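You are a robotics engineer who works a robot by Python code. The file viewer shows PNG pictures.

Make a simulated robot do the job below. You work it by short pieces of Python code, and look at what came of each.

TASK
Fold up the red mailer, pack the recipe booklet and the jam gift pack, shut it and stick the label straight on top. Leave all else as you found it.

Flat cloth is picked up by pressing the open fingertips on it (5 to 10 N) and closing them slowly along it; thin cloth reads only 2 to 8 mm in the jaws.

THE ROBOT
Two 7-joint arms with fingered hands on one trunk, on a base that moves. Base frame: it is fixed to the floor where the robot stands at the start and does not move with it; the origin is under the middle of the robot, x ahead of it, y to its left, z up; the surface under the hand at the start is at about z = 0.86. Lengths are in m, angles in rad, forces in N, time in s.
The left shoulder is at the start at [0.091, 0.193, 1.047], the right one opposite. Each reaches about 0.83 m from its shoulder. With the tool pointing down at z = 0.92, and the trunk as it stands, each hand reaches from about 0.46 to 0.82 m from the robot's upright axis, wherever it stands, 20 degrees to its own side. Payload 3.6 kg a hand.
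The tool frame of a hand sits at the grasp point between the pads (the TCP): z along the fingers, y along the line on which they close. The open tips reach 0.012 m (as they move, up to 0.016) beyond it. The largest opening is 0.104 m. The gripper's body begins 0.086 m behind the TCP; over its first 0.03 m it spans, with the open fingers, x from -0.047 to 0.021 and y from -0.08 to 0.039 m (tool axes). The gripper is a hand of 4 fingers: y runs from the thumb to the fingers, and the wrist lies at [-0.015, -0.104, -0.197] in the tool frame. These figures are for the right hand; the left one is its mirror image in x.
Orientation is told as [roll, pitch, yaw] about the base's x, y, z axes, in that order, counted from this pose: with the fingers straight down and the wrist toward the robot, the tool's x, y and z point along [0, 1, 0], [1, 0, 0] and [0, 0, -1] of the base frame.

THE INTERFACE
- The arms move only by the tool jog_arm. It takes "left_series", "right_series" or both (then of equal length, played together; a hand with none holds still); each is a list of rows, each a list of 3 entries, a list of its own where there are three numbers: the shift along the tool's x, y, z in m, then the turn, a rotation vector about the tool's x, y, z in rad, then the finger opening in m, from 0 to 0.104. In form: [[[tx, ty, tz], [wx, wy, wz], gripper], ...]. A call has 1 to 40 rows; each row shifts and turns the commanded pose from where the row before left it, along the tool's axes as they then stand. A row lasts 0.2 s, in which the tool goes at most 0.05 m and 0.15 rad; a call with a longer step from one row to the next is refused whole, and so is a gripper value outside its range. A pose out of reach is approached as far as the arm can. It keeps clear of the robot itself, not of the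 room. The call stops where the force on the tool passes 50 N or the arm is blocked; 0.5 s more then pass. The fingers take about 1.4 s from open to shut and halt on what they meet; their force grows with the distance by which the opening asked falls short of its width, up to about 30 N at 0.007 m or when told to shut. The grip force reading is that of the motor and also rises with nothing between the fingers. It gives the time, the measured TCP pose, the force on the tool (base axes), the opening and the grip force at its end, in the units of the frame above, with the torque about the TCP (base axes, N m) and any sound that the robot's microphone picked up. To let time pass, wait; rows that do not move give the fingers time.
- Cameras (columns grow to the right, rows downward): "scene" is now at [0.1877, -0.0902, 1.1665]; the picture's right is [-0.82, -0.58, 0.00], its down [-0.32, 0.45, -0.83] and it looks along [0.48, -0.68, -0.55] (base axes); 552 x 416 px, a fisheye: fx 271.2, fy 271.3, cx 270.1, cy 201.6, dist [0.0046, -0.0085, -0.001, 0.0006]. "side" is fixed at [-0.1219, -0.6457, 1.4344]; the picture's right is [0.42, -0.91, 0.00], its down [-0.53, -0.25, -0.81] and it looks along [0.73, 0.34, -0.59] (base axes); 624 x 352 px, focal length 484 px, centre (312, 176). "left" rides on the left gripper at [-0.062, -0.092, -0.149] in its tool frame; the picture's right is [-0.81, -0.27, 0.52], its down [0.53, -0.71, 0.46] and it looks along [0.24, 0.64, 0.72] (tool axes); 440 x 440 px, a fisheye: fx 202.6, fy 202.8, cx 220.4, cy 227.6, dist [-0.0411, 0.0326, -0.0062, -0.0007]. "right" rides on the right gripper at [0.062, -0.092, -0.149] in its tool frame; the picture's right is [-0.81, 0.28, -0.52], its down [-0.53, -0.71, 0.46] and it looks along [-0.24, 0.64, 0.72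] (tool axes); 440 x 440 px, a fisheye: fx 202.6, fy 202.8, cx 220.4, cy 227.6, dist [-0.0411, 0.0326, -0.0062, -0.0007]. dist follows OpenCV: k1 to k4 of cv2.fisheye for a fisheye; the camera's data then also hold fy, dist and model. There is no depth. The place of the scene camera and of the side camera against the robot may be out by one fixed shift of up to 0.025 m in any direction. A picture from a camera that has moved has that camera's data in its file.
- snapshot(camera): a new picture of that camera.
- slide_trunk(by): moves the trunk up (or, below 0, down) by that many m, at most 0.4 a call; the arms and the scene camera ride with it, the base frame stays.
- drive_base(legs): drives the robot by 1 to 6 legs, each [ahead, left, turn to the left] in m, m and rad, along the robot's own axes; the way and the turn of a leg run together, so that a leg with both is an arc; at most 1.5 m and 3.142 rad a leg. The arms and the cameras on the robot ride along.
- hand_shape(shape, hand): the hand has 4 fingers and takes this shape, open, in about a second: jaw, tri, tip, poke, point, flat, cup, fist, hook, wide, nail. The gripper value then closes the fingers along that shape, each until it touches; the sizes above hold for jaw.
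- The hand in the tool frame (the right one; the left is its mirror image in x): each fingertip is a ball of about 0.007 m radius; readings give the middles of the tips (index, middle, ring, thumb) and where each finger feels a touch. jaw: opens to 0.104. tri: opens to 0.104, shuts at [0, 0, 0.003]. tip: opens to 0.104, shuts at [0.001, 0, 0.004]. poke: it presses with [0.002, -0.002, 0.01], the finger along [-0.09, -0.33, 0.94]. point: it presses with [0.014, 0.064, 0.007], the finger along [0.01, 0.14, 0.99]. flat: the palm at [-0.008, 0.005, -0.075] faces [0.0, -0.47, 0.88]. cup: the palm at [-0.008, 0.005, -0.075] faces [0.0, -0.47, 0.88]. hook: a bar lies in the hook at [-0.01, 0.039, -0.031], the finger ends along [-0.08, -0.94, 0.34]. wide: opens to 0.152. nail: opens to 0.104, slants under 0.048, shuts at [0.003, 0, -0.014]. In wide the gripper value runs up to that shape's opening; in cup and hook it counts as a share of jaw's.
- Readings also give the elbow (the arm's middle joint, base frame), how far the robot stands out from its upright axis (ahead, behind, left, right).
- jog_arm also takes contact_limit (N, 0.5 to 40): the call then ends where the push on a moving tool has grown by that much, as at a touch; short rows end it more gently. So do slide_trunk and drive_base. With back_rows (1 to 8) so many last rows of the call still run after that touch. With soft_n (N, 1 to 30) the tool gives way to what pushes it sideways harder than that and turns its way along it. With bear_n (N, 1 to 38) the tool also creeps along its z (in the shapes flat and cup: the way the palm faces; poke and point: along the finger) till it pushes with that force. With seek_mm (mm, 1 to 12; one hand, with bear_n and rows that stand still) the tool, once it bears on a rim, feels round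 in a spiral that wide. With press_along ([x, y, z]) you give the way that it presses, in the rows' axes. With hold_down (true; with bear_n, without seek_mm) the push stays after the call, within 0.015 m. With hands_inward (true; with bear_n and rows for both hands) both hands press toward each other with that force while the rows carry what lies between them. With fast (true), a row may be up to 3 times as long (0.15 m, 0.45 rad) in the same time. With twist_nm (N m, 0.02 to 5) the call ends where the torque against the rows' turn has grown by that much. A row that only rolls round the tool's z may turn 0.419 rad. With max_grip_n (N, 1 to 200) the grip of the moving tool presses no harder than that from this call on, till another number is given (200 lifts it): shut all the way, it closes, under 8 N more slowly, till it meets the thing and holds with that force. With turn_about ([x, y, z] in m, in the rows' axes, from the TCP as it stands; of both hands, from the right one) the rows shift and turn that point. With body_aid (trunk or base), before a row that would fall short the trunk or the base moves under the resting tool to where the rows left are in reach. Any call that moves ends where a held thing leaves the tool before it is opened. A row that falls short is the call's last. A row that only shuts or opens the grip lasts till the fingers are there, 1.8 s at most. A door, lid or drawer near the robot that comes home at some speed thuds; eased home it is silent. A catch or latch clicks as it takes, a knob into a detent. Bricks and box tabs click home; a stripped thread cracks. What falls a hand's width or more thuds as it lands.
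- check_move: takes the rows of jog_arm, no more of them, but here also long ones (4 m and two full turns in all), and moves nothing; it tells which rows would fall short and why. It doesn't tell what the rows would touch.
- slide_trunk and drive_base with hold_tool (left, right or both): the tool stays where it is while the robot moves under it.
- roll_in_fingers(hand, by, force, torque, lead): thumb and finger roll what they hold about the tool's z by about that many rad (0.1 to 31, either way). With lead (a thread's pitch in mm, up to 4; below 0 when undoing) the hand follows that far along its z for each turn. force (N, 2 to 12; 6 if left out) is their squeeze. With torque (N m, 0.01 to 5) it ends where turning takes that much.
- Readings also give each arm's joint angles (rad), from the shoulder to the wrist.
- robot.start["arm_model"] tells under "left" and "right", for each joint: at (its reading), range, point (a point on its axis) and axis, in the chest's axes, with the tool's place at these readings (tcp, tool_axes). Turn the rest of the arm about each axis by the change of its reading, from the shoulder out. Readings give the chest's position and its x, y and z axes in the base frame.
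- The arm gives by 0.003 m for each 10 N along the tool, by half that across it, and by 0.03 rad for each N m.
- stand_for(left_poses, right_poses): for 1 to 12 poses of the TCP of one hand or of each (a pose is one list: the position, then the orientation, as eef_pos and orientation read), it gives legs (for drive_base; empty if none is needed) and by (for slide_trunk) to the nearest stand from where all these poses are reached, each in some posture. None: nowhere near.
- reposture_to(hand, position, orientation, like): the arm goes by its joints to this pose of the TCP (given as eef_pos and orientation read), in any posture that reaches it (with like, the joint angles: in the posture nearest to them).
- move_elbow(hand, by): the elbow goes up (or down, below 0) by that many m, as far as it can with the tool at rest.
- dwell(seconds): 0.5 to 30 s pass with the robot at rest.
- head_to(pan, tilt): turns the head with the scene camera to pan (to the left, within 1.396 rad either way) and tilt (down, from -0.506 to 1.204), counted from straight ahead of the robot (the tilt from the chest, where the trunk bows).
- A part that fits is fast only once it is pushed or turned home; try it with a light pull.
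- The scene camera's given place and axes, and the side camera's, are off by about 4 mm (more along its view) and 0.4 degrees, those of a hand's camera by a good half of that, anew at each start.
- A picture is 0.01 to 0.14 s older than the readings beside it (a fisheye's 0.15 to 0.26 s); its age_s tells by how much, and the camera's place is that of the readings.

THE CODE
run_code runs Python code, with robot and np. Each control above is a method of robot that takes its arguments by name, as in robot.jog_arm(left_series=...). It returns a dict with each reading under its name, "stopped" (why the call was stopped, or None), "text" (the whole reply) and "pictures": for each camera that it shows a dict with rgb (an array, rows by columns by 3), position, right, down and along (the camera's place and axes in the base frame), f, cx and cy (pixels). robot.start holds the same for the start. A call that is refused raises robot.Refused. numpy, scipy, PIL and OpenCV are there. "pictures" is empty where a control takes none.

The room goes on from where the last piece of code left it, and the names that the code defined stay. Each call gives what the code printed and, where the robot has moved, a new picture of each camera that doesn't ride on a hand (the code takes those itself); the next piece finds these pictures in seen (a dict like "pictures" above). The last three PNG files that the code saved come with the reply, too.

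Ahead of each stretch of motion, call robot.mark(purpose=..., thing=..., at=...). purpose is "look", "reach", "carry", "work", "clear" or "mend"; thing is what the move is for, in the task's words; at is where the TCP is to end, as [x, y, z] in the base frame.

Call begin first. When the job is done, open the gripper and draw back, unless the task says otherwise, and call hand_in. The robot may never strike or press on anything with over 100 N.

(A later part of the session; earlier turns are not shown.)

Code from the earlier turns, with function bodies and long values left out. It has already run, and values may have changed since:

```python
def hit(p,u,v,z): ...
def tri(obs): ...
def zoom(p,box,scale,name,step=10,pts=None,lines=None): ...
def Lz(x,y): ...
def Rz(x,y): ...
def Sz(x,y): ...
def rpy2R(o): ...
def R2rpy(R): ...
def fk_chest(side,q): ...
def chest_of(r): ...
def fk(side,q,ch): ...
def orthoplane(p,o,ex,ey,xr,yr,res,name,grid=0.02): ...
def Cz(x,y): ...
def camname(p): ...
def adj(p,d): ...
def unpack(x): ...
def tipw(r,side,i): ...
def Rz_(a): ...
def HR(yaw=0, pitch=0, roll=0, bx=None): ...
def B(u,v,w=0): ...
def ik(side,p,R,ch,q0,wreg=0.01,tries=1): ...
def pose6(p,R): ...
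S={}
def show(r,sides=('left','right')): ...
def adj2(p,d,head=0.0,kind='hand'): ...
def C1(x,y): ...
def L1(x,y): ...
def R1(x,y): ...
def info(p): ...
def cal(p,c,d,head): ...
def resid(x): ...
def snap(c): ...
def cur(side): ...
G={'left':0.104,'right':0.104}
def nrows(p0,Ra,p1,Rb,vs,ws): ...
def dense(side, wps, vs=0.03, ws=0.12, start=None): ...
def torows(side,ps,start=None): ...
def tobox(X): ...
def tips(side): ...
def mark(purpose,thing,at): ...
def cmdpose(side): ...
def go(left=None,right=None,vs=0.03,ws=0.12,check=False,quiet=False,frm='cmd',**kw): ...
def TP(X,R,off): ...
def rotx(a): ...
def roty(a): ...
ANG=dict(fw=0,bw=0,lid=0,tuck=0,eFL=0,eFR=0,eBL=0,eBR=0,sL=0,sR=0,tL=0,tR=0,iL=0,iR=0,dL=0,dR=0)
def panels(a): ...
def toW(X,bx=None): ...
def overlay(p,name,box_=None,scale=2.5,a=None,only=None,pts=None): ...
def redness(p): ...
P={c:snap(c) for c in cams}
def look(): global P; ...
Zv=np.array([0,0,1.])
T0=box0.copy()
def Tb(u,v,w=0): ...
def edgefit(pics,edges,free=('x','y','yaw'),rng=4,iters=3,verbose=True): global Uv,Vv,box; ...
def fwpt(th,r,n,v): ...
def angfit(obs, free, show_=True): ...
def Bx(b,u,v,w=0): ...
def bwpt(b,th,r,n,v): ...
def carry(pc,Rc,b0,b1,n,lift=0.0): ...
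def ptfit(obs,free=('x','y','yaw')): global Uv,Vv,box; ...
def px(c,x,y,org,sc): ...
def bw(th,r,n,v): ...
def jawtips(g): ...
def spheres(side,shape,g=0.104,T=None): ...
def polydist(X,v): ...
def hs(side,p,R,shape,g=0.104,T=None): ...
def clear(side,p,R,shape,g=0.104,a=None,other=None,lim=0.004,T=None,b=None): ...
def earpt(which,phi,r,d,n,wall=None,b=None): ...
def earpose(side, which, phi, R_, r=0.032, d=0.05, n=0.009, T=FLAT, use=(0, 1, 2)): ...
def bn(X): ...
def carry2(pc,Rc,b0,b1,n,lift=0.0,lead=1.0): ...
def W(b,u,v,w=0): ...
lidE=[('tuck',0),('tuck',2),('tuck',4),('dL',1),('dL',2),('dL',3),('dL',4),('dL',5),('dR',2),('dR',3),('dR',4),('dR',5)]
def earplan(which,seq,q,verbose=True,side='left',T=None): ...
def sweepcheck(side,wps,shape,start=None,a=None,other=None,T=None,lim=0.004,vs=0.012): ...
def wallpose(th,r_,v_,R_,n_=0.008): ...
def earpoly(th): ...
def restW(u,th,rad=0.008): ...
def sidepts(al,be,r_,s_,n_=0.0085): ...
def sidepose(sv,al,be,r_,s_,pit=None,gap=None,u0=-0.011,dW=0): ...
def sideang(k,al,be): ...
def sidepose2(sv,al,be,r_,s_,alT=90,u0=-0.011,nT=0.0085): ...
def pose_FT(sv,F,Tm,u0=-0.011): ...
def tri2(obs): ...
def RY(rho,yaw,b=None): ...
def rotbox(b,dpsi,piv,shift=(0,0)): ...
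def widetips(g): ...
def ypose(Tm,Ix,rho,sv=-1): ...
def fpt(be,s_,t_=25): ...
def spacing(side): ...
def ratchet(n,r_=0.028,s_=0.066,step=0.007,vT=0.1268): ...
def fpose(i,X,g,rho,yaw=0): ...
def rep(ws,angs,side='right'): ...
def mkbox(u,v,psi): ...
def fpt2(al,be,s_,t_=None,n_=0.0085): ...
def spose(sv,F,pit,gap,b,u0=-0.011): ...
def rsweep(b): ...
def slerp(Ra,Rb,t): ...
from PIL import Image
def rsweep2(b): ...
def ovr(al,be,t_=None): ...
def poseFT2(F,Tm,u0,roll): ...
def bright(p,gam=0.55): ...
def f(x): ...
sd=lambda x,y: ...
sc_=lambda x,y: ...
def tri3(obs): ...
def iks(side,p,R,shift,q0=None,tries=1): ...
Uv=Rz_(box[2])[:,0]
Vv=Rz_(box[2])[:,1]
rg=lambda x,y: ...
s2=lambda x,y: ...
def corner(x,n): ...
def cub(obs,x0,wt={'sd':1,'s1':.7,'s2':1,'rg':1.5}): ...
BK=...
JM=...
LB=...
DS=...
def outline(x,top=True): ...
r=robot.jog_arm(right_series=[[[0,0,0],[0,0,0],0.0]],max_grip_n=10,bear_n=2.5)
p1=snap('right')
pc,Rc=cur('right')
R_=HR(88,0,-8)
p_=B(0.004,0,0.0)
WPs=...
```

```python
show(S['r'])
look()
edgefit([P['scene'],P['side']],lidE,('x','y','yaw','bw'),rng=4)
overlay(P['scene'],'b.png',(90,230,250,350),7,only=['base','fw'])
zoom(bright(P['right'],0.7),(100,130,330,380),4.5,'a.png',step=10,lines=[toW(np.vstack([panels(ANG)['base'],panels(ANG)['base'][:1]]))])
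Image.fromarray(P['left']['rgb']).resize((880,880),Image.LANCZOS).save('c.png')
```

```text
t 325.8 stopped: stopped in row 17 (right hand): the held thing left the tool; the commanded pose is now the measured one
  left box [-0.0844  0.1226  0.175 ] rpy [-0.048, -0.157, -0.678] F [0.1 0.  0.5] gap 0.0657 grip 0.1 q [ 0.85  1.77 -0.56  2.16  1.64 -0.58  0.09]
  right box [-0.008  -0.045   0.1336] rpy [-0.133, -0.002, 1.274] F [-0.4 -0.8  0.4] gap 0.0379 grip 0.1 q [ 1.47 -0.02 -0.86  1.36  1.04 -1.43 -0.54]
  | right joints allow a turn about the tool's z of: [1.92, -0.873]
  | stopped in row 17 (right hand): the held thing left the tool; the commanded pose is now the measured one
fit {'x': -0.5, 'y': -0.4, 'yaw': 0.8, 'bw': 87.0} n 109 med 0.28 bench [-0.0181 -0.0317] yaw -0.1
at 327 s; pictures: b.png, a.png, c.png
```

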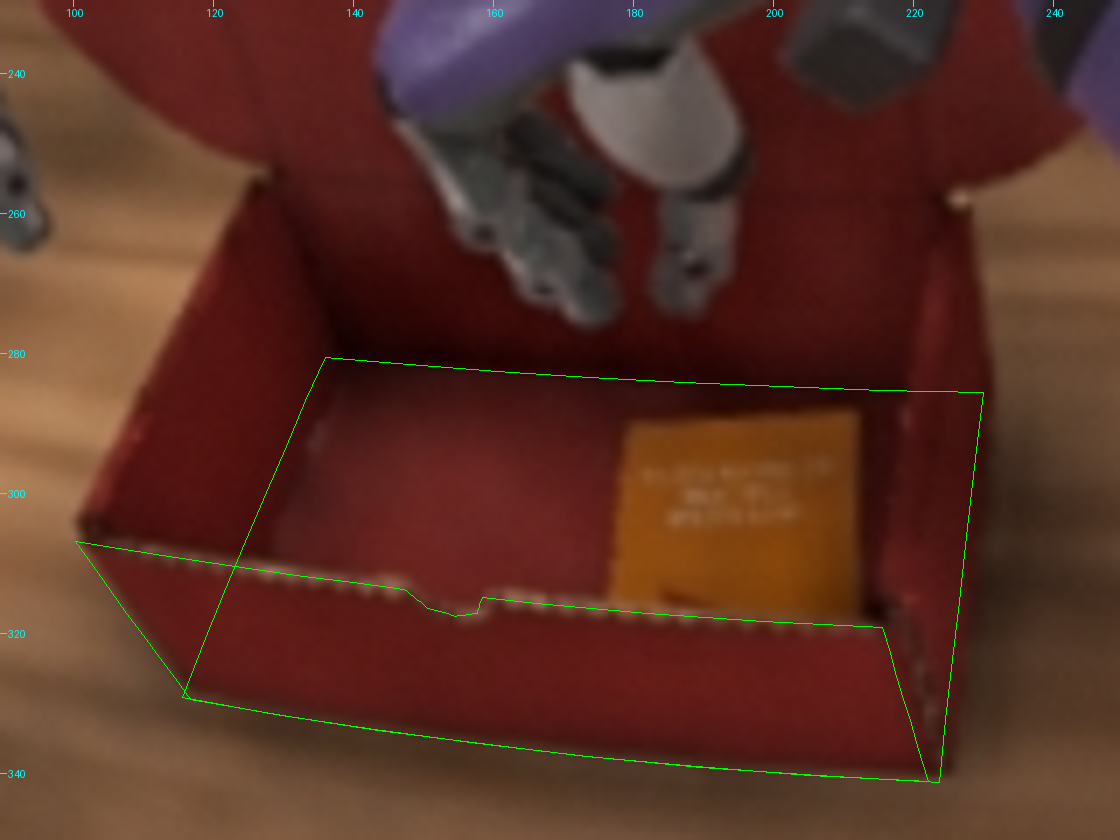

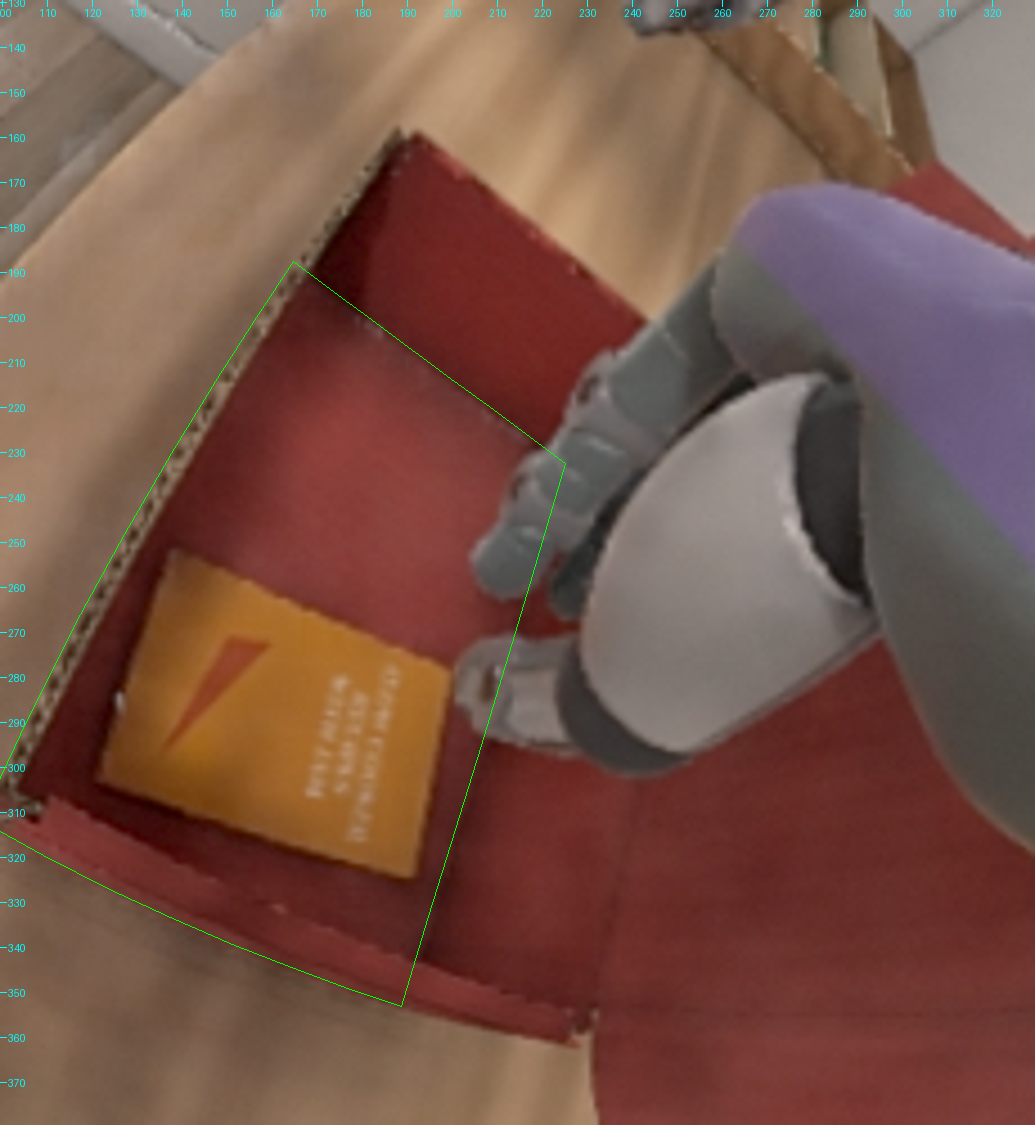

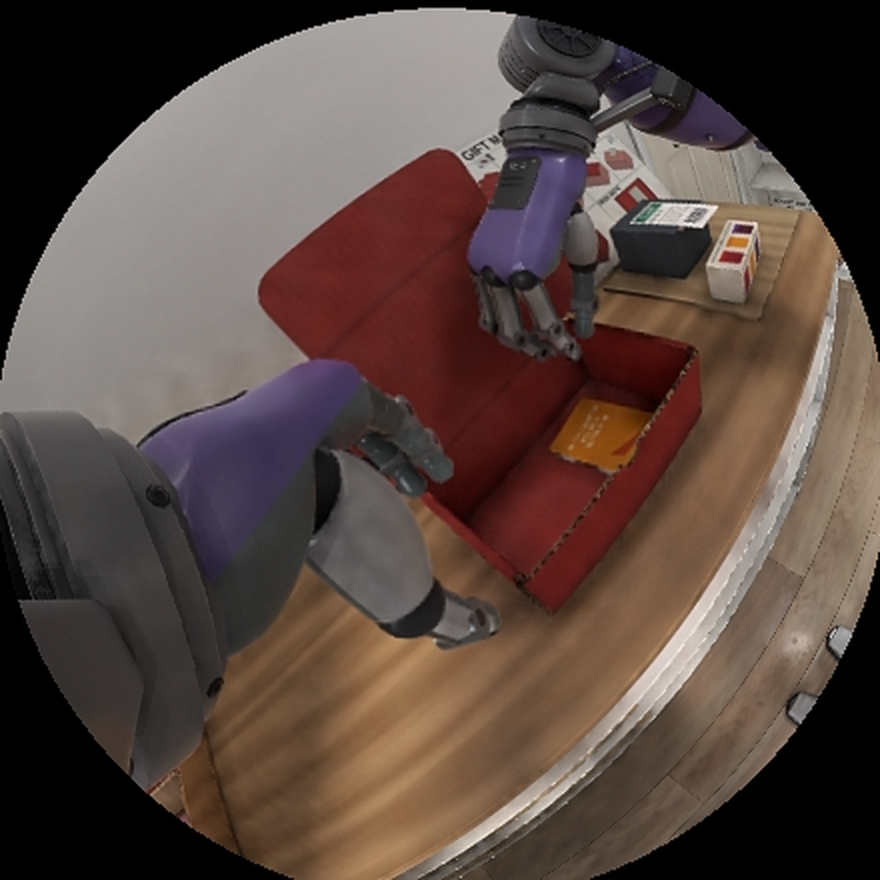

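```python
f_=lambda x,y:px(0,x,y,(100,130),4.5)
for n,uv in [('FL',(172,547)),('BL',(455,672)),('BR',(414,879)),('FR',(97,778))]:
    print(n,tobox(hit(P['right'],*f_(*uv),0.8628+0.008)).round(4))
g_=lambda x,y:px(0,x,y,(90,230),7)
for n,uv in [('BL',(629,424)),('BR',(860,410))]:
    print(n,tobox(hit(P['scene'],*g_(*uv),0.8628+0.008)).round(4))
print(tri2([(P['right'],f_(455,672)),(P['scene'],g_(629,424))]),tri2([(P['right'],f_(414,879)),(P['scene'],g_(860,410))]))
```

```text
FL [-0.0583 -0.0146  0.008 ]
BL [0.049  0.0001 0.008 ]
BR [ 0.0584 -0.0749  0.008 ]
FR [-0.0481 -0.0898  0.008 ]
BL [ 0.0468 -0.0054  0.008 ]
BR [ 0.0572 -0.0801  0.008 ]
(array([ 0.0487, -0.0016,  0.0075]), array([-0.6,  0.9, -1.4, -0.6])) (array([ 0.0635, -0.0748, -0.0005]), array([-0.1,  1. , -1.4,  0.2]))
at 327 s; pictures: none, as the robot has not moved
```

```python
def cdist(X,x):
    u,v,psi,a,b,w0,w1=x
    L=(bn(X)-[u,v,(w0+w1)/2])@Rz_(np.radians(psi)); q=np.abs(L)-np.array([a,b,w1-w0])/2
    return np.linalg.norm(np.maximum(q,0),axis=1)+np.minimum(q.max(1),0)
LBc=LB.copy(); LBc[5]=0.078
SH=np.array([0.2,-0.45,0,0.08,0.42,0,0.3])
OBJ={'label':LBc,'disp':DS,'jam':JM,'sheet':SH,'mat':np.array([0.027,-0.487,0,0.247,0.347,0,0.005])}
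def oclear(side,p,R,shape,g,lim=0.01,T=None,skip=()):
    n,Xw,rad=hs(side,p,R,shape,g,T); s=[]
    for k,x in OBJ.items():
        if k in skip: continue
        d=cdist(Xw,x)-rad; i=d.argmin()
        if d[i]<lim: s.append('%s:%s %.0f'%(k,n[i],d[i]*1000))
    return '; '.join(s)
def jampose(roll,off,w=0.034,pit=0):
    R_=HR(JM[2],pit,roll,T0); q=Rz_(np.radians(JM[2]))@np.array([0,off,0]); return Tb(JM[0]+q[0],JM[1]+q[1],w),R_
for roll in (-30,-38,-45):
  for off in (0.005,0.012,0.02):
    p_,R_=jampose(roll,off)
    print(roll,off,oclear('left',p_,R_,'jaw',0.062,0.012),'| shut',oclear('left',p_,R_,'jaw',0.046,0.012),'| box',clear('left',p_,R_,'jaw',0.062,lim=0.02),'| in box',clear('left',B(0.0,-0.025+off,0.008+0.029),HR(0,0,roll),'jaw',0.062,lim=0.015))
```

```text
-30 0.005 label:index -2; disp:index 5; jam:thumb 5; mat:ring 7 | shut label:indexP -2; disp:index 8; jam:thumb -1; mat:ring 7 | box BENCH:ring 14 | in box base:ring 14; bw:ring 7; lid:index 13
-30 0.012 label:index 3; disp:index 6; jam:thumb 5; mat:ring 7 | shut label:index 3; disp:index 9; jam:thumb -1; mat:ring 7 | box BENCH:ring 14 | in box base:ring 14; bw:ring 7; lid:index 13
-30 0.02 label:index 10; disp:index 7; jam:thumb 5; mat:ring 7 | shut label:index 9; disp:index 10; jam:thumb -1; mat:ring 7 | box BENCH:ring 14 | in box base:ring 14; bw:ring 7; lid:index 13
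-38 0.005 label:index 3; disp:index 6; jam:thumb 5; mat:ring 4 | shut label:index 3; disp:index 9; jam:thumb -1; mat:ring 4 | box BENCH:ring 11 | in box base:ring 11; bw:ring 7; lid:index 14; BENCH:ring 14
-38 0.012 label:index 8; disp:index 6; jam:thumb 5; mat:ring 4 | shut label:index 8; disp:index 9; jam:thumb -1; mat:ring 4 | box BENCH:ring 11 | in box base:ring 11; bw:ring 7; lid:index 14; BENCH:ring 14
-38 0.02 disp:index 7; jam:thumb 5; mat:ring 4 | shut disp:index 10; jam:thumb -1; mat:ring 4 | box BENCH:ring 11 | in box base:ring 11; bw:ring 7; lid:index 14; BENCH:ring 14
-45 0.005 label:index 7; disp:index 6; jam:thumb 5; mat:ring 1 | shut label:index 7; disp:index 9; jam:thumb -1; mat:ring 1 | box BENCH:ring 8 | in box base:ring 8; fw:flange 8; bw:ring 7; eFL:flange 13; sL:flange 12; tL:flange 8; iL:flange 8; BENCH:ring 11
-45 0.012 disp:index 7; jam:thumb 5; mat:ring 1 | shut disp:index 10; jam:thumb -1; mat:ring 1 | box BENCH:ring 8 | in box base:ring 8; fw:flange 8; bw:ring 7; eFL:flange 10; sL:flange 8; tL:flange 6; iL:flange 6; BENCH:ring 11
-45 0.02 disp:index 9; jam:thumb 5; mat:ring 1 | shut disp:index 11; jam:thumb -1; mat:ring 1 | box BENCH:ring 8 | in box base:ring 8; fw:flange 8; bw:ring 7; eFL:flange 8; sL:flange 5; tL:flange 4; iL:flange 4; BENCH:ring 11
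at 327 s; pictures: none, as the robot has not moved
```

```python
pj,Rj=jampose(-36,0.013,0.036,3)
pcR,RcR=cur('right')
RW=[(pcR+Zv*0.02-Uv*0.03-Vv*0.03,RcR,0.04,2),(Tb(-0.10,-0.40,0.18),HR(55,15,-8,T0),0.04,7),(Tb(-0.12,-0.58,0.18),HR(35,25,-5,T0),0.04,5)]
pcL,RcL=cur('left')
LW=[(pcL,RcL,0.064,2),(Tb(-0.085,-0.20,0.16),HR(-2,5,-30,T0),0.064,8),(pj-Rj[:,2]*0.10,Rj,0.064,4),(pj-Rj[:,2]*0.055,Rj,0.064,2)]
DL=dense('left',LW,start=cur('left')); DR=dense('right',RW,start=cur('right')); DR+=[DR[-1]]*(len(DL)-len(DR))
for i,(a_,b_) in enumerate(zip(DL,DR)):
    s=clear('left',a_[0],a_[1],'jaw',0.064,lim=0.012,other=hs('right',b_[0],b_[1],'jaw',0.04))+oclear('left',a_[0],a_[1],'jaw',0.064)+clear('right',b_[0],b_[1],'jaw',0.04,lim=0.012)+oclear('right',b_[0],b_[1],'jaw',0.04)
    if s: print(i,s)
c=go(left=LW+[(pj,Rj,0.064,3)],right=RW,check=True,frm='cur')
if 'every row is in reach' in c['text']:
    mark('reach','jam gift pack',pj)
    go(left=LW,right=RW,frm='cur')
    look()
    zoom(P['left'],(90,130,340,380),4,'a.png',step=20,lines=[outline(JM),outline(JM,False),outline(LB),outline(DS)],pts=[tipw(S['r'],'left',i) for i in range(4)])
    zoom(P['right'],(100,60,350,310),4,'b.png',step=20,lines=[outline(JM),outline(JM,False),outline(LB),outline(DS)],pts=[tipw(S['r'],'left',i) for i in range(4)])
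```

```text
15 jam:ring 9
19 rows: every row is in reach
left 
t 330.8 stopped: None
  left box [-0.0331 -0.3227  0.0814] rpy [-0.631, -0.041, -0.138] F [ 0.4  0.  -0.4] gap 0.0643 grip 0.0 q [ 1.07  0.2  -1.    1.93  0.18 -1.32  1.49]
  right box [-0.0995 -0.5476  0.1802] rpy [-0.092, -0.432, 0.403] F [-0.2  0.6 -0.2] gap 0.0382 grip 0.0 q [ 0.22  0.84  0.68  2.09  1.56 -1.25 -0.57]
  | left joints allow a turn about the tool's z of: [6.283, -1.047]
  | right joints allow a turn about the tool's z of: [1.745, -2.967]
   err left [-0.0003  0.      0.001 ] 0.002
   err right [0.001  0.0009 0.0002] 0.005
at 331 s; pictures: scene, side, a.png, b.png
```

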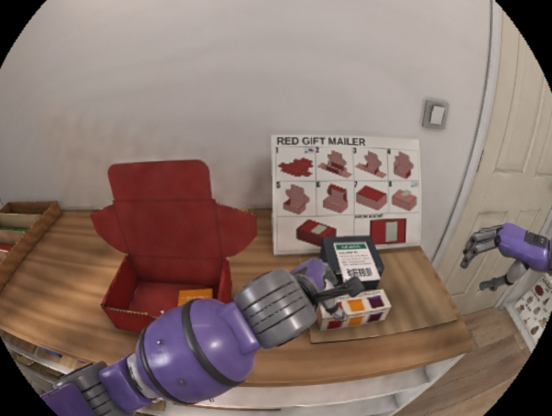

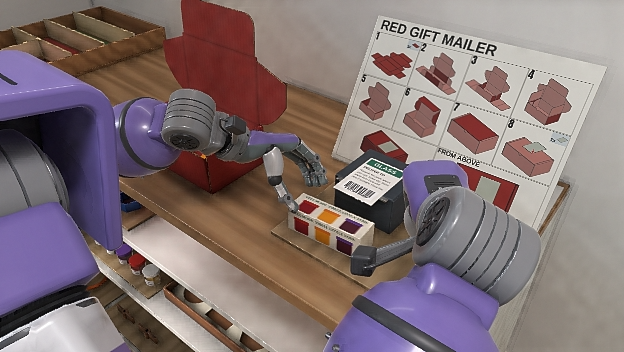

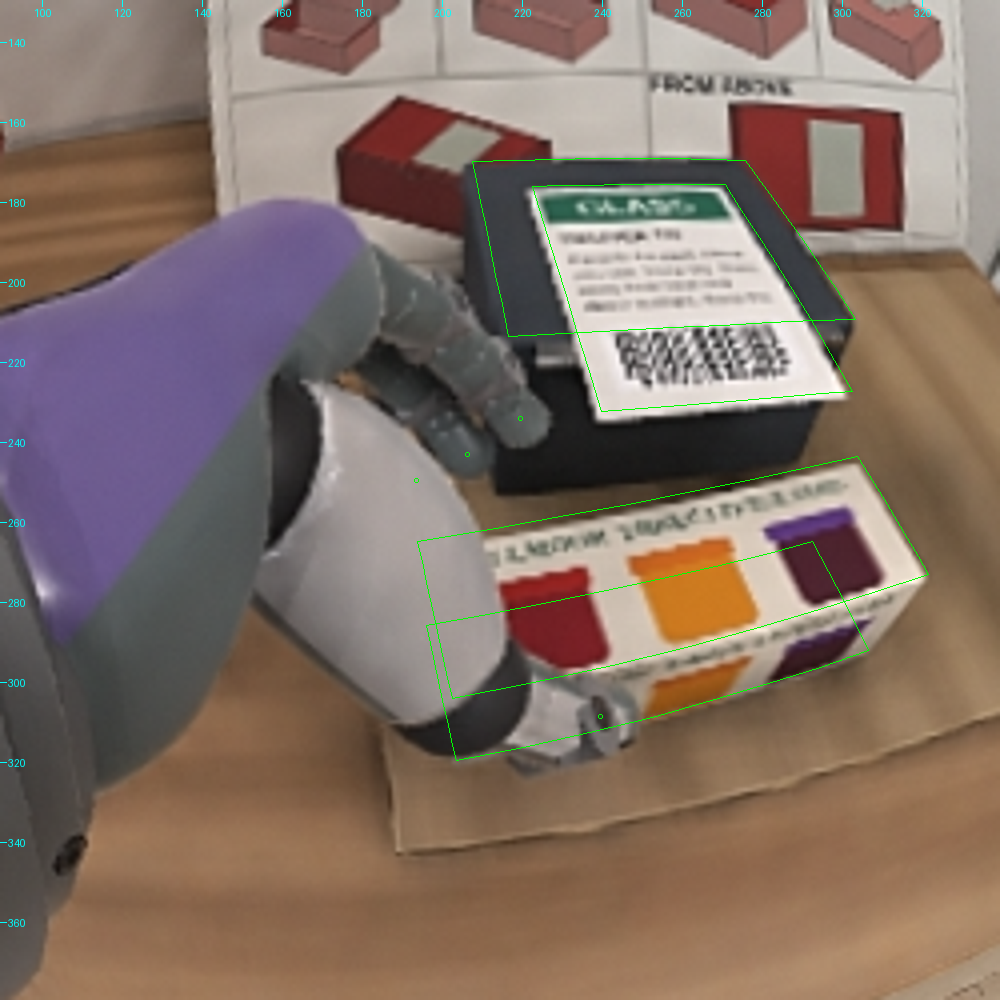

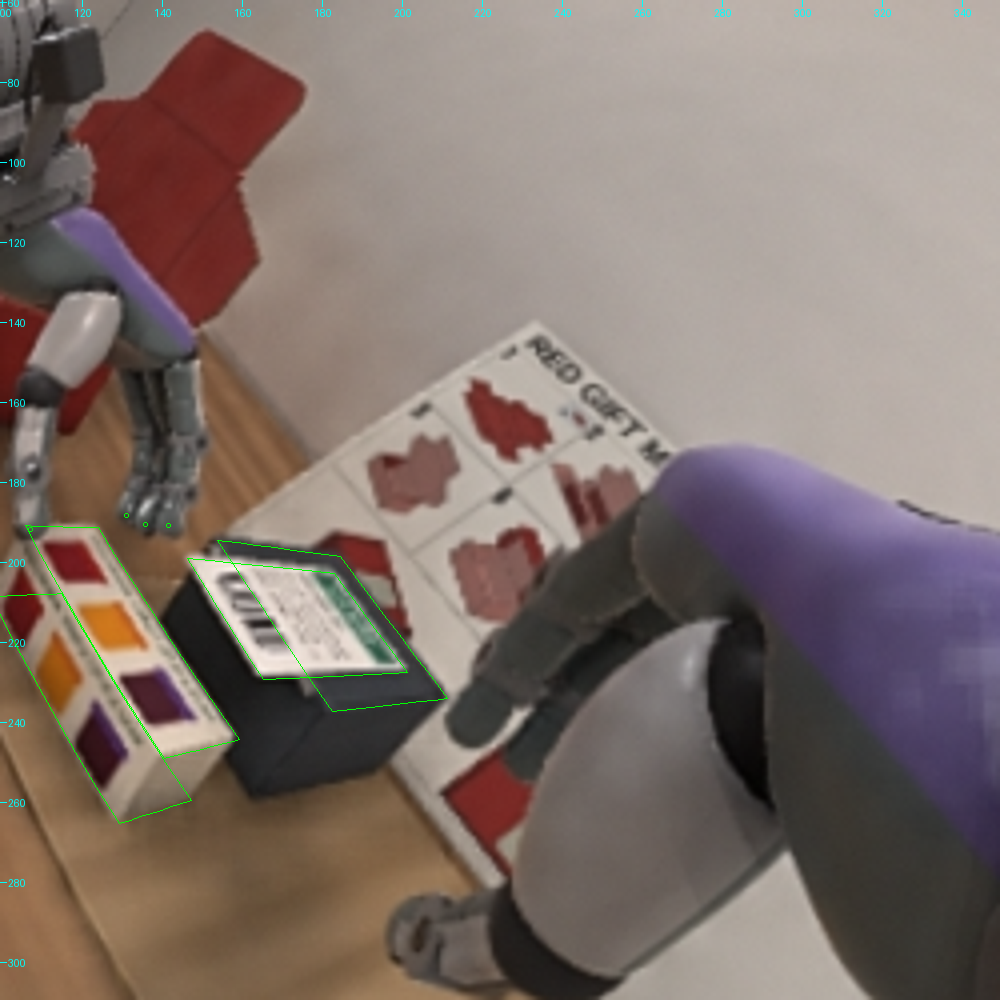

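```python
pj,Rj=jampose(-36,0.014,0.034,4); pj=pj-Rz_(T0[2])[:,0]*0.001
print(oclear('left',pj,Rj,'jaw',0.062,0.015))
go(left=[(pj,Rj,0.063,4)],contact_limit=3,quiet=True)
print(S['r']['left_touch'] if 'left_touch' in S['r'] else None)
if not S['r']['stopped']:
    r=robot.jog_arm(left_series=[[[0,0,0],[0,0,0],0.0]],max_grip_n=24); G['left']=0.0; show(r,('left',))
    print([bn(tipw(S['r'],'left',i)).round(4) for i in range(4)])
look()
zoom(P['left'],(90,130,340,380),4,'a.png',step=20,lines=[outline(JM),outline(LB)],pts=[tipw(S['r'],'left',i) for i in range(4)])
zoom(P['right'],(80,130,230,280),6,'b.png',step=20,lines=[outline(JM),outline(LB)],pts=[tipw(S['r'],'left',i) for i in range(4)])
```

```text
label:index 9; disp:index 10; jam:ring 6; mat:ring 7
   err left [ 0.0003 -0.0019  0.0005] 0.002
None
t 335.1 stopped: None
  left box [-0.0287 -0.3555  0.0343] rpy [-0.63, -0.058, -0.131] F [-0.4  0.3  0. ] gap 0.0368 grip 24.4 q [ 1.02  0.13 -1.06  1.75  0.05 -1.18  1.54]
  | left_mean force: [0.08, -0.13, 0.02]
  | left_touch: [[-0.0067, 0.0213, 0.0051], [0.0104, 0.021, 0.0034], [0.0282, 0.0205, -0.0002], [-0.0007, -0.0248, 0.0025]]
  | right_mean force: [0.06, -0.03, -0.22]
  | left joints allow a turn about the tool's z of: [4.712, -2.269]
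[array([-0.0221, -0.3914,  0.0362]), array([-0.0229, -0.3779,  0.0259]), array([-0.0243, -0.3624,  0.018 ]), array([-0.0765, -0.3934,  0.031 ])]
at 335 s; pictures: scene, side, a.png, b.png
```

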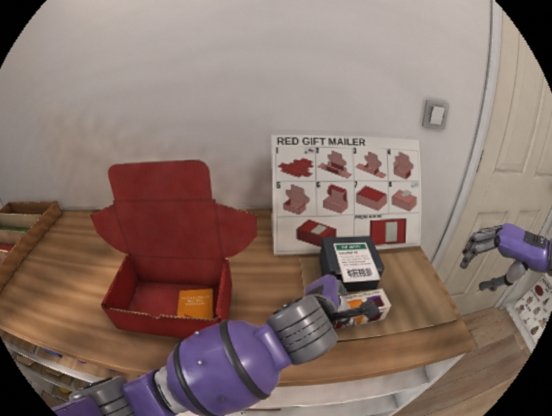

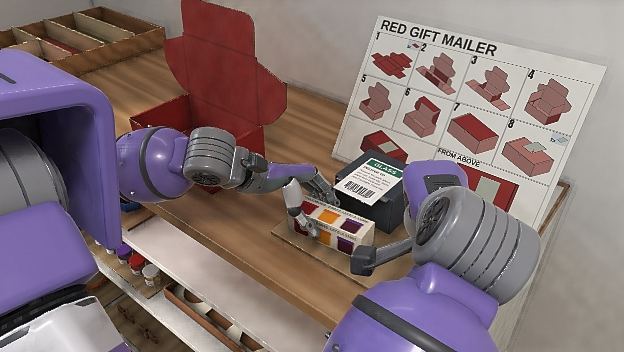

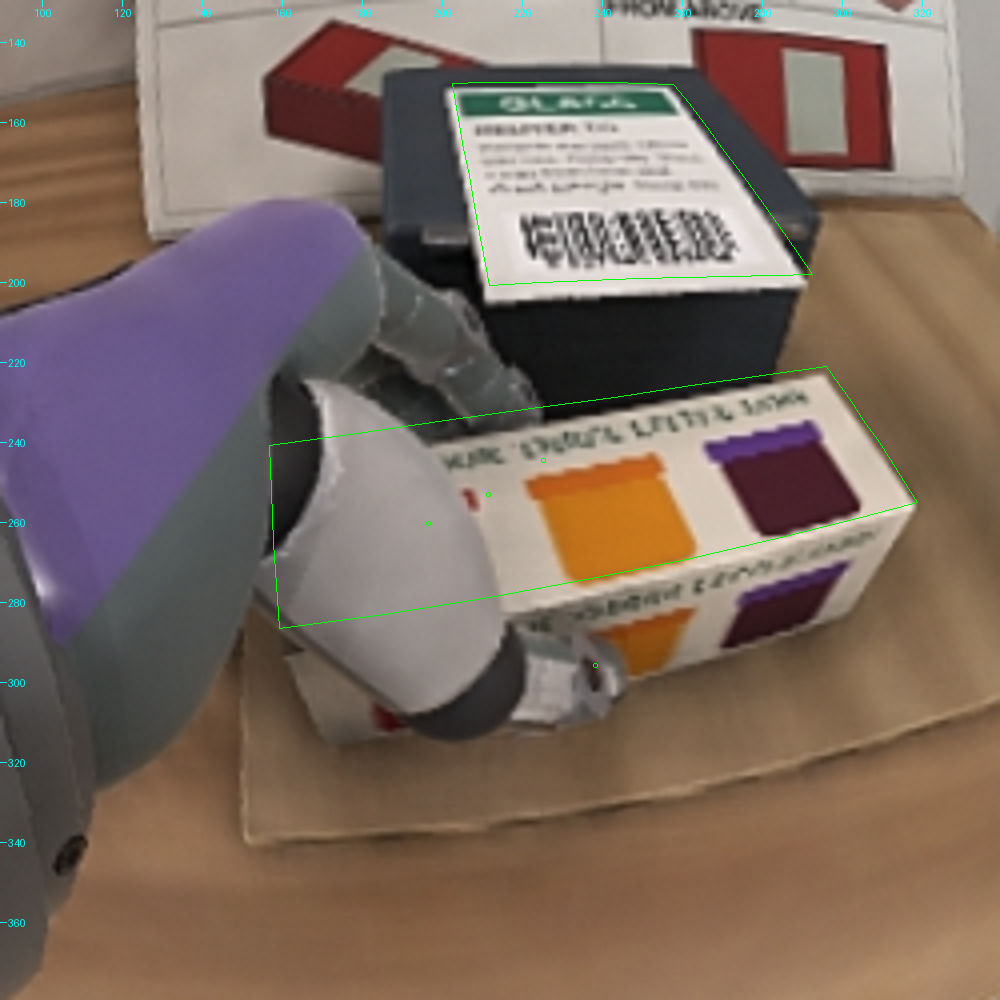

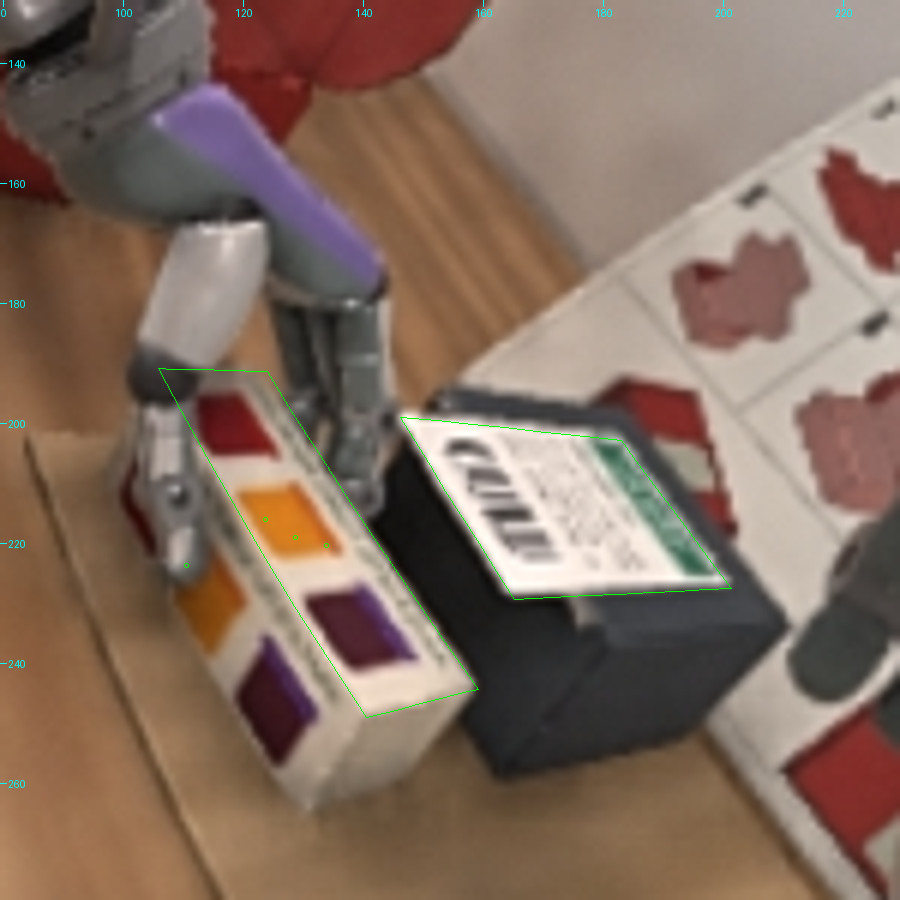

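```python
U0v=Rz_(T0[2])[:,0]; V0v=Rz_(T0[2])[:,1]
pc,Rc=cur('left'); JL=(pc.copy(),Rc.copy())
mark('carry','jam gift pack',B(0,-0.011,0.04))
p1_=pc+Zv*0.008-U0v*0.006+V0v*0.004; p2_=pc+Zv*0.028-U0v*0.022+V0v*0.025
go(left=[(p1_,Rc,0.0,2),(p2_,Rc,0.0,2),(p2_,Rc,0.0,3)],frm='cur')
print(S['r']['left_torque'])
look()
JM2=JM.copy(); d=bn(cur('left')[0])-bn(pc); JM2[:2]+=d[:2]; JM2[5:]+=d[2]
zoom(P['left'],(90,130,340,380),4,'a.png',step=20,lines=[outline(JM2),outline(JM2,False)])
zoom(P['side'],(220,130,420,290),5,'b.png',step=20,lines=[outline(JM2),outline(JM2,False)])
```

```text
t 336.9 stopped: None
  left box [-0.0497 -0.3294  0.0605] rpy [-0.63, -0.058, -0.129] F [-0.6  0.5 -3.1] gap 0.0348 grip 24.0 q [ 1.    0.19 -1.04  1.94  0.08 -1.3   1.52]
  right box [-0.0993 -0.5478  0.1801] rpy [-0.092, -0.432, 0.403] F [0.  0.7 0.7] gap 0.0382 grip 0.1 q [ 0.22  0.84  0.68  2.09  1.56 -1.24 -0.57]
  | left_mean force: [-0.09, -0.1, -2.36]
  | left_touch: [[-0.0058, 0.0211, 0.0038], [0.0116, 0.0212, 0.004], [0.027, 0.0202, 0.0005], [-0.0002, -0.0248, 0.0027]]
  | right_mean force: [-0.13, -0.02, 0.06]
  | left joints allow a turn about the tool's z of: [5.061, -1.047]
   err left [ 0.001   0.0012 -0.0018] 0.002
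[0.02, -0.03, -0.02]
at 337 s; pictures: scene, side, a.png, b.png
```

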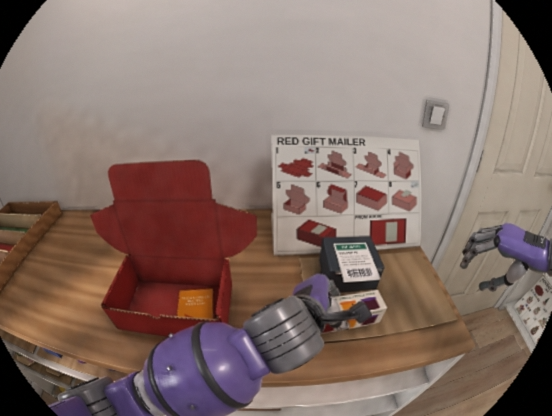

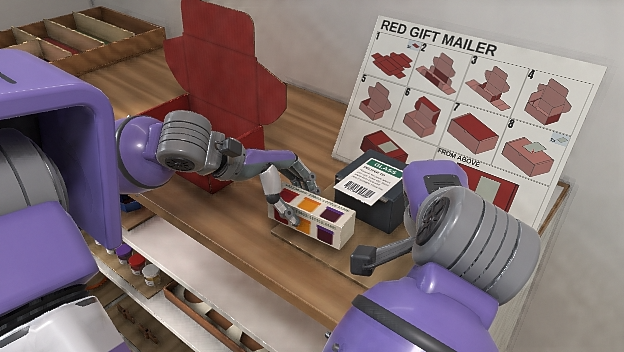

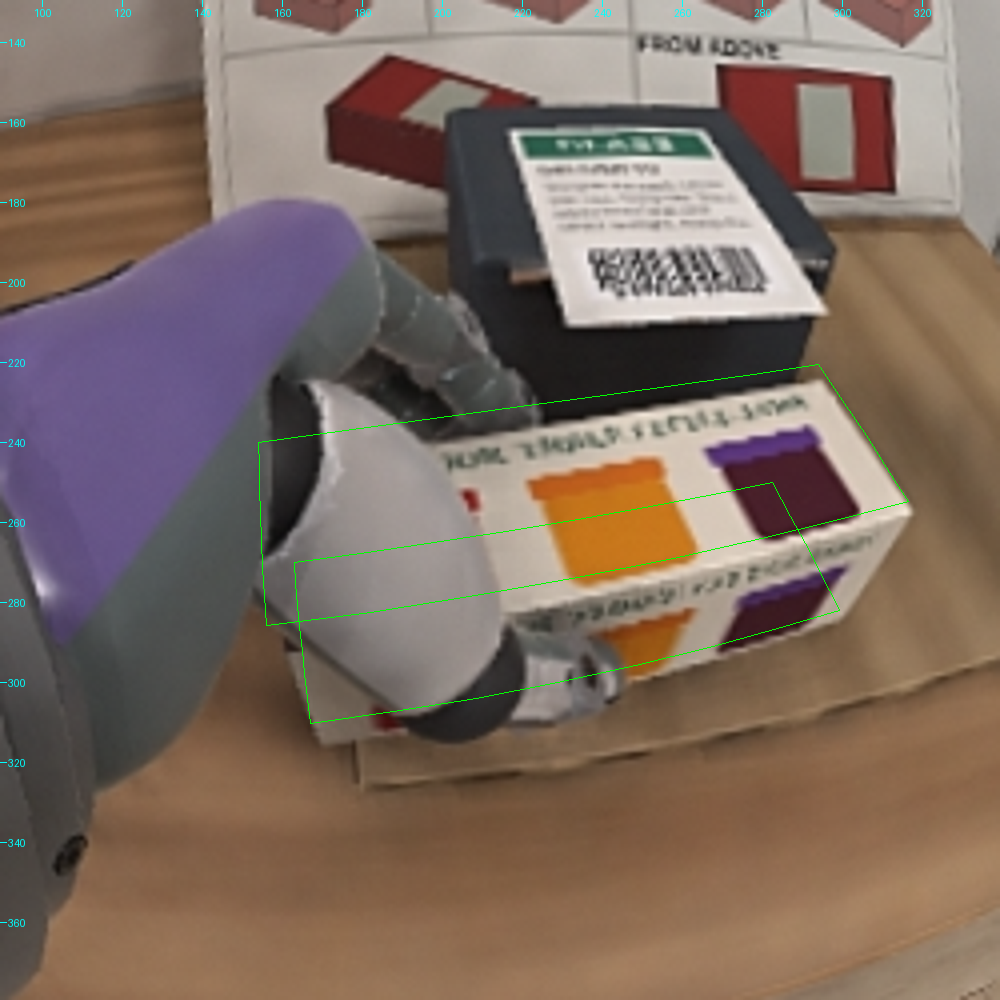

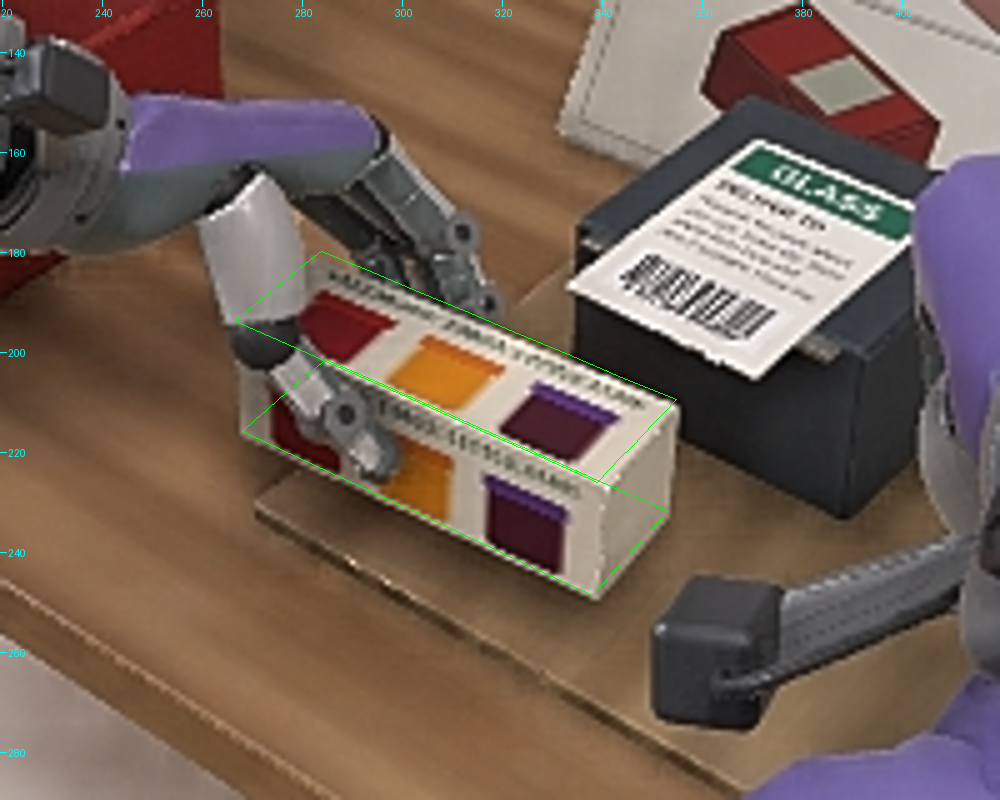

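```python
pc,Rc=cur('left'); Rp=HR(0,4,-36); pp=B(-0.002,-0.013,0.0)
WPs=[(pc+Zv*0.055+V0v*0.025-U0v*0.003,Rc,0.0,3),(B(-0.035,-0.24,0.138),HR(3,4,-36),0.0,3),(B(-0.012,-0.05,0.138),Rp,0.0,6),(pp+Zv*0.125,Rp,0.0,2),(pp+Zv*0.052,Rp,0.0,4)]
sweepcheck('left',WPs,'jaw',T=jawtips(0.047),lim=0.008)
mark('carry','jam gift pack',pp+Zv*0.037)
go(left=WPs,frm='cur')
if not S['r']['stopped']:
    go(left=[(pp+Zv*0.042,Rp,0.0,2),(pp+Zv*0.030,Rp,0.0,5)],frm='cur',contact_limit=3)
look()
zoom(bright(P['left'],0.7),(90,130,340,380),4,'a.png',step=20)
zoom(P['side'],(100,20,320,220),4.5,'b.png',step=20)
```

```text
t 341.1 stopped: None
  left box [-0.0029 -0.0122  0.0539] rpy [-0.63, -0.06, -0.204] F [ 1.   0.2 -2.3] gap 0.0348 grip 23.9 q [ 0.75  0.98 -0.52  1.93  1.01 -0.75  0.84]
  right box [-0.0999 -0.5495  0.1803] rpy [-0.092, -0.432, 0.403] F [ 0.3  0.2 -0.6] gap 0.0382 grip 0.1 q [ 0.22  0.84  0.68  2.09  1.56 -1.25 -0.58]
  | left_touch: [[-0.006, 0.0213, 0.0036], [0.0109, 0.0208, 0.0034], [0.0268, 0.0197, -0.0003], [-0.0003, -0.0253, 0.003]]
  | left joints allow a turn about the tool's z of: [0.175, -2.618]
   err left [-0.0009  0.0008  0.0019] 0.006
t 342.9 stopped: stopped in row 6 (left hand): the force on the tool changed by as much as was asked; the commanded pose now lies on the row's line, as far along as the tool got
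  left box [-0.0022 -0.0134  0.0372] rpy [-0.632, -0.058, -0.212] F [-1.   1.3 -1.5] gap 0.0343 grip 24.1 q [ 0.74  0.96 -0.54  1.89  1.01 -0.72  0.8 ]
  right box [-0.1    -0.5494  0.1802] rpy [-0.091, -0.432, 0.403] F [0.1 0.8 0.2] gap 0.0382 grip 0.1 q [ 0.22  0.84  0.68  2.09  1.56 -1.25 -0.58]
  | left_touch: [[-0.006, 0.0205, 0.0047], [0.0112, 0.0207, 0.0048], [0.0265, 0.0215, 0.0001], [0.0001, -0.0251, 0.0035]]
  | left joints allow a turn about the tool's z of: [0.175, -2.618]
  | stopped in row 6 (left hand): the force on the tool changed by as much as was asked; the commanded pose now lies on the row's line, as far along as the tool got
   err left [-0.0002 -0.0004  0.0072] 0.004
at 343 s; pictures: scene, side, a.png, b.png
```

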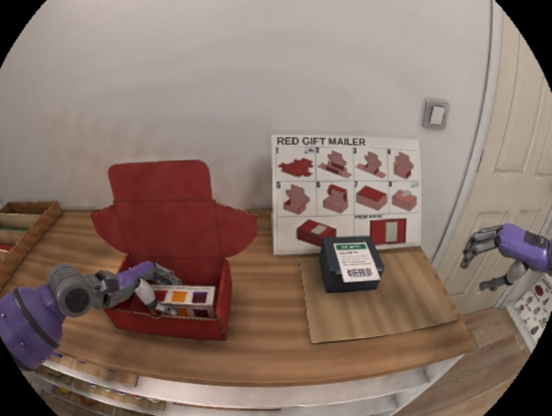

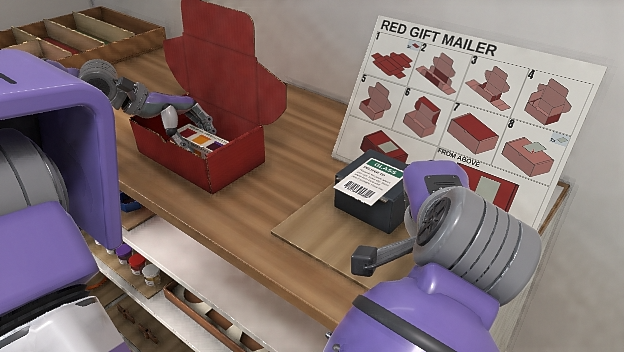

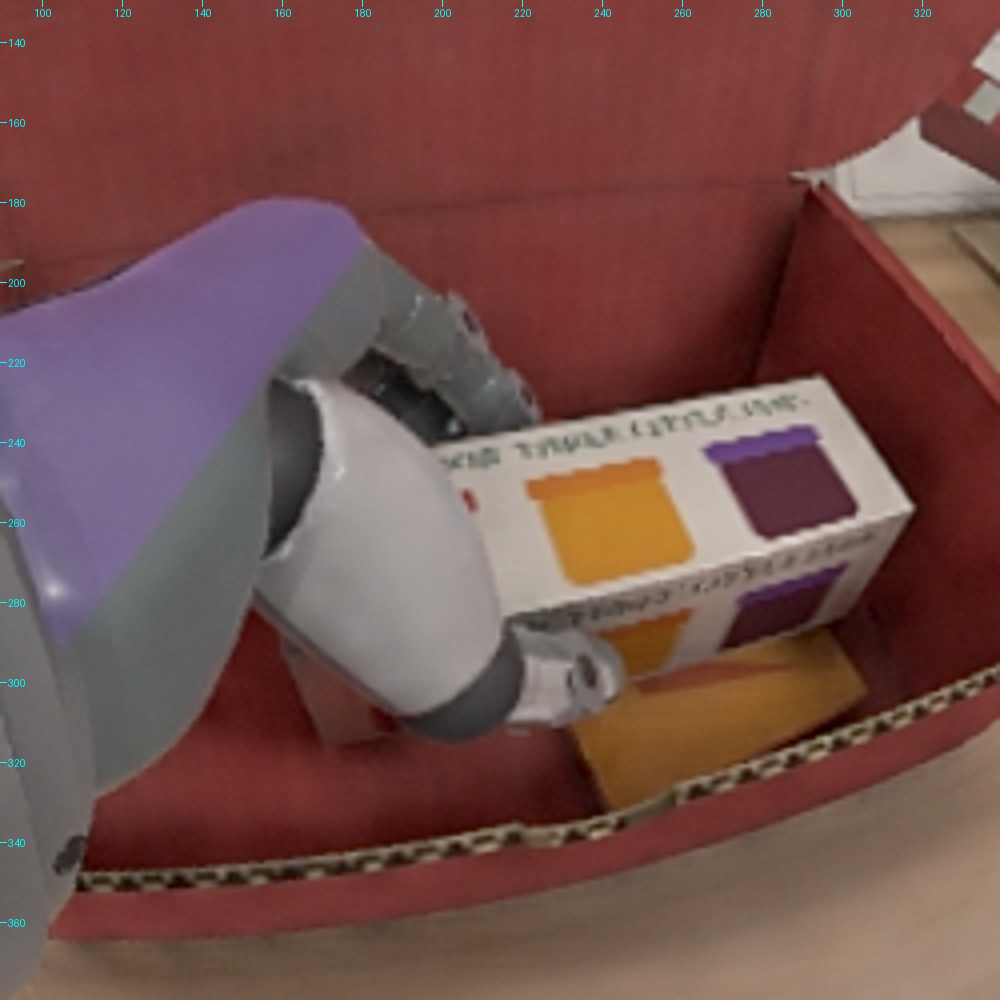

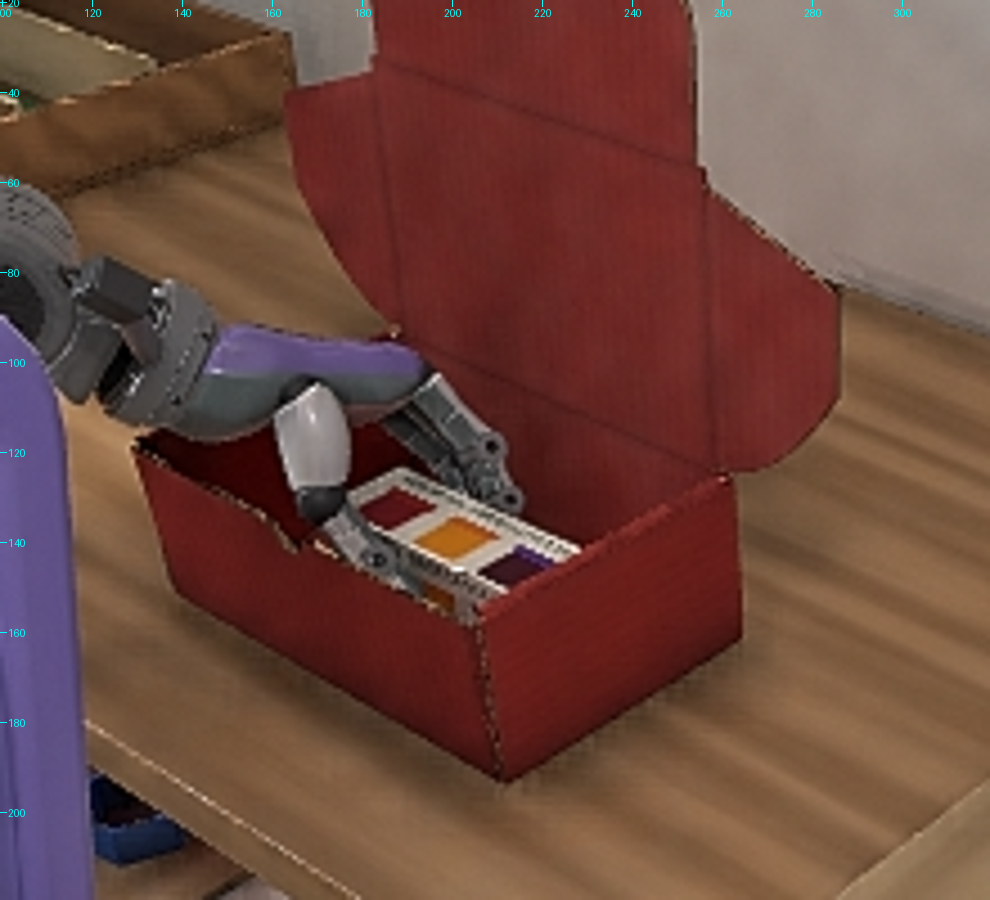

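```python
pc,Rc=cur('left')
LW=[(pc-Zv*0.001,Rc,0.061,1),(pc-Zv*0.001,Rc,0.061,2),(pc+Zv*0.05+Vv*0.012-Uv*0.002,Rc,0.061,3),(B(-0.04,0.08,0.15),HR(-8,15,-42),0.061,4)]
sweepcheck('left',LW,'jaw',T=jawtips(0.061),lim=0.006)
mark('clear','jam gift pack',LW[-1][0])
go(left=LW,frm='cur',quiet=True)
hd=S['r']['robot x, y, heading']; cu=bn(np.array([hd[0],hd[1],0.8628])); d=Rz_(T0[2]-hd[2])@np.array([-0.62-cu[0],-0.055-cu[1],0]); print(cu,d)
mark('reach','red mailer: lid',B(0.08,-0.02,0.31))
r=robot.drive_base(legs=[[float(d[0]),float(d[1]),0.0]]); show(r); print(r['robot x, y, heading'])
look()
edgefit([P['scene'],P['side']],lidE,('x','y','yaw','bw'),rng=5)
overlay(P['scene'],'a.png',(160,120,400,360),4); overlay(P['side'],'b.png',(100,0,340,240),4)
Image.fromarray(P['left']['rgb']).resize((880,880),Image.LANCZOS).save('c.png')
```

```text
err left [ 0.0011  0.0038 -0.0019] 0.004
[-0.54206377 -0.22066447  0.        ] [-0.08099527  0.16419056  0.        ]
t 348.1 stopped: None
  left box [-0.12    0.2507  0.149 ] rpy [-0.75, -0.191, -0.213] F [0.1 0.9 0.7] gap 0.0622 grip 0.1 q [ 0.26  1.62 -0.2   1.99  2.33 -0.22 -0.08]
  right box [-0.1791 -0.3832  0.1804] rpy [-0.092, -0.432, 0.405] F [0.2 0.  0.2] gap 0.0382 grip 0.1 q [ 0.22  0.84  0.68  2.09  1.56 -1.25 -0.58]
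[-0.0332, 0.0491, -0.256]
fit {'x': 1.5, 'y': -0.1, 'yaw': -0.3, 'bw': 87.6} n 187 med 0.34 bench [-0.0165 -0.0314] yaw -0.3
at 348 s; pictures: scene, side, a.png, b.png, c.png
```

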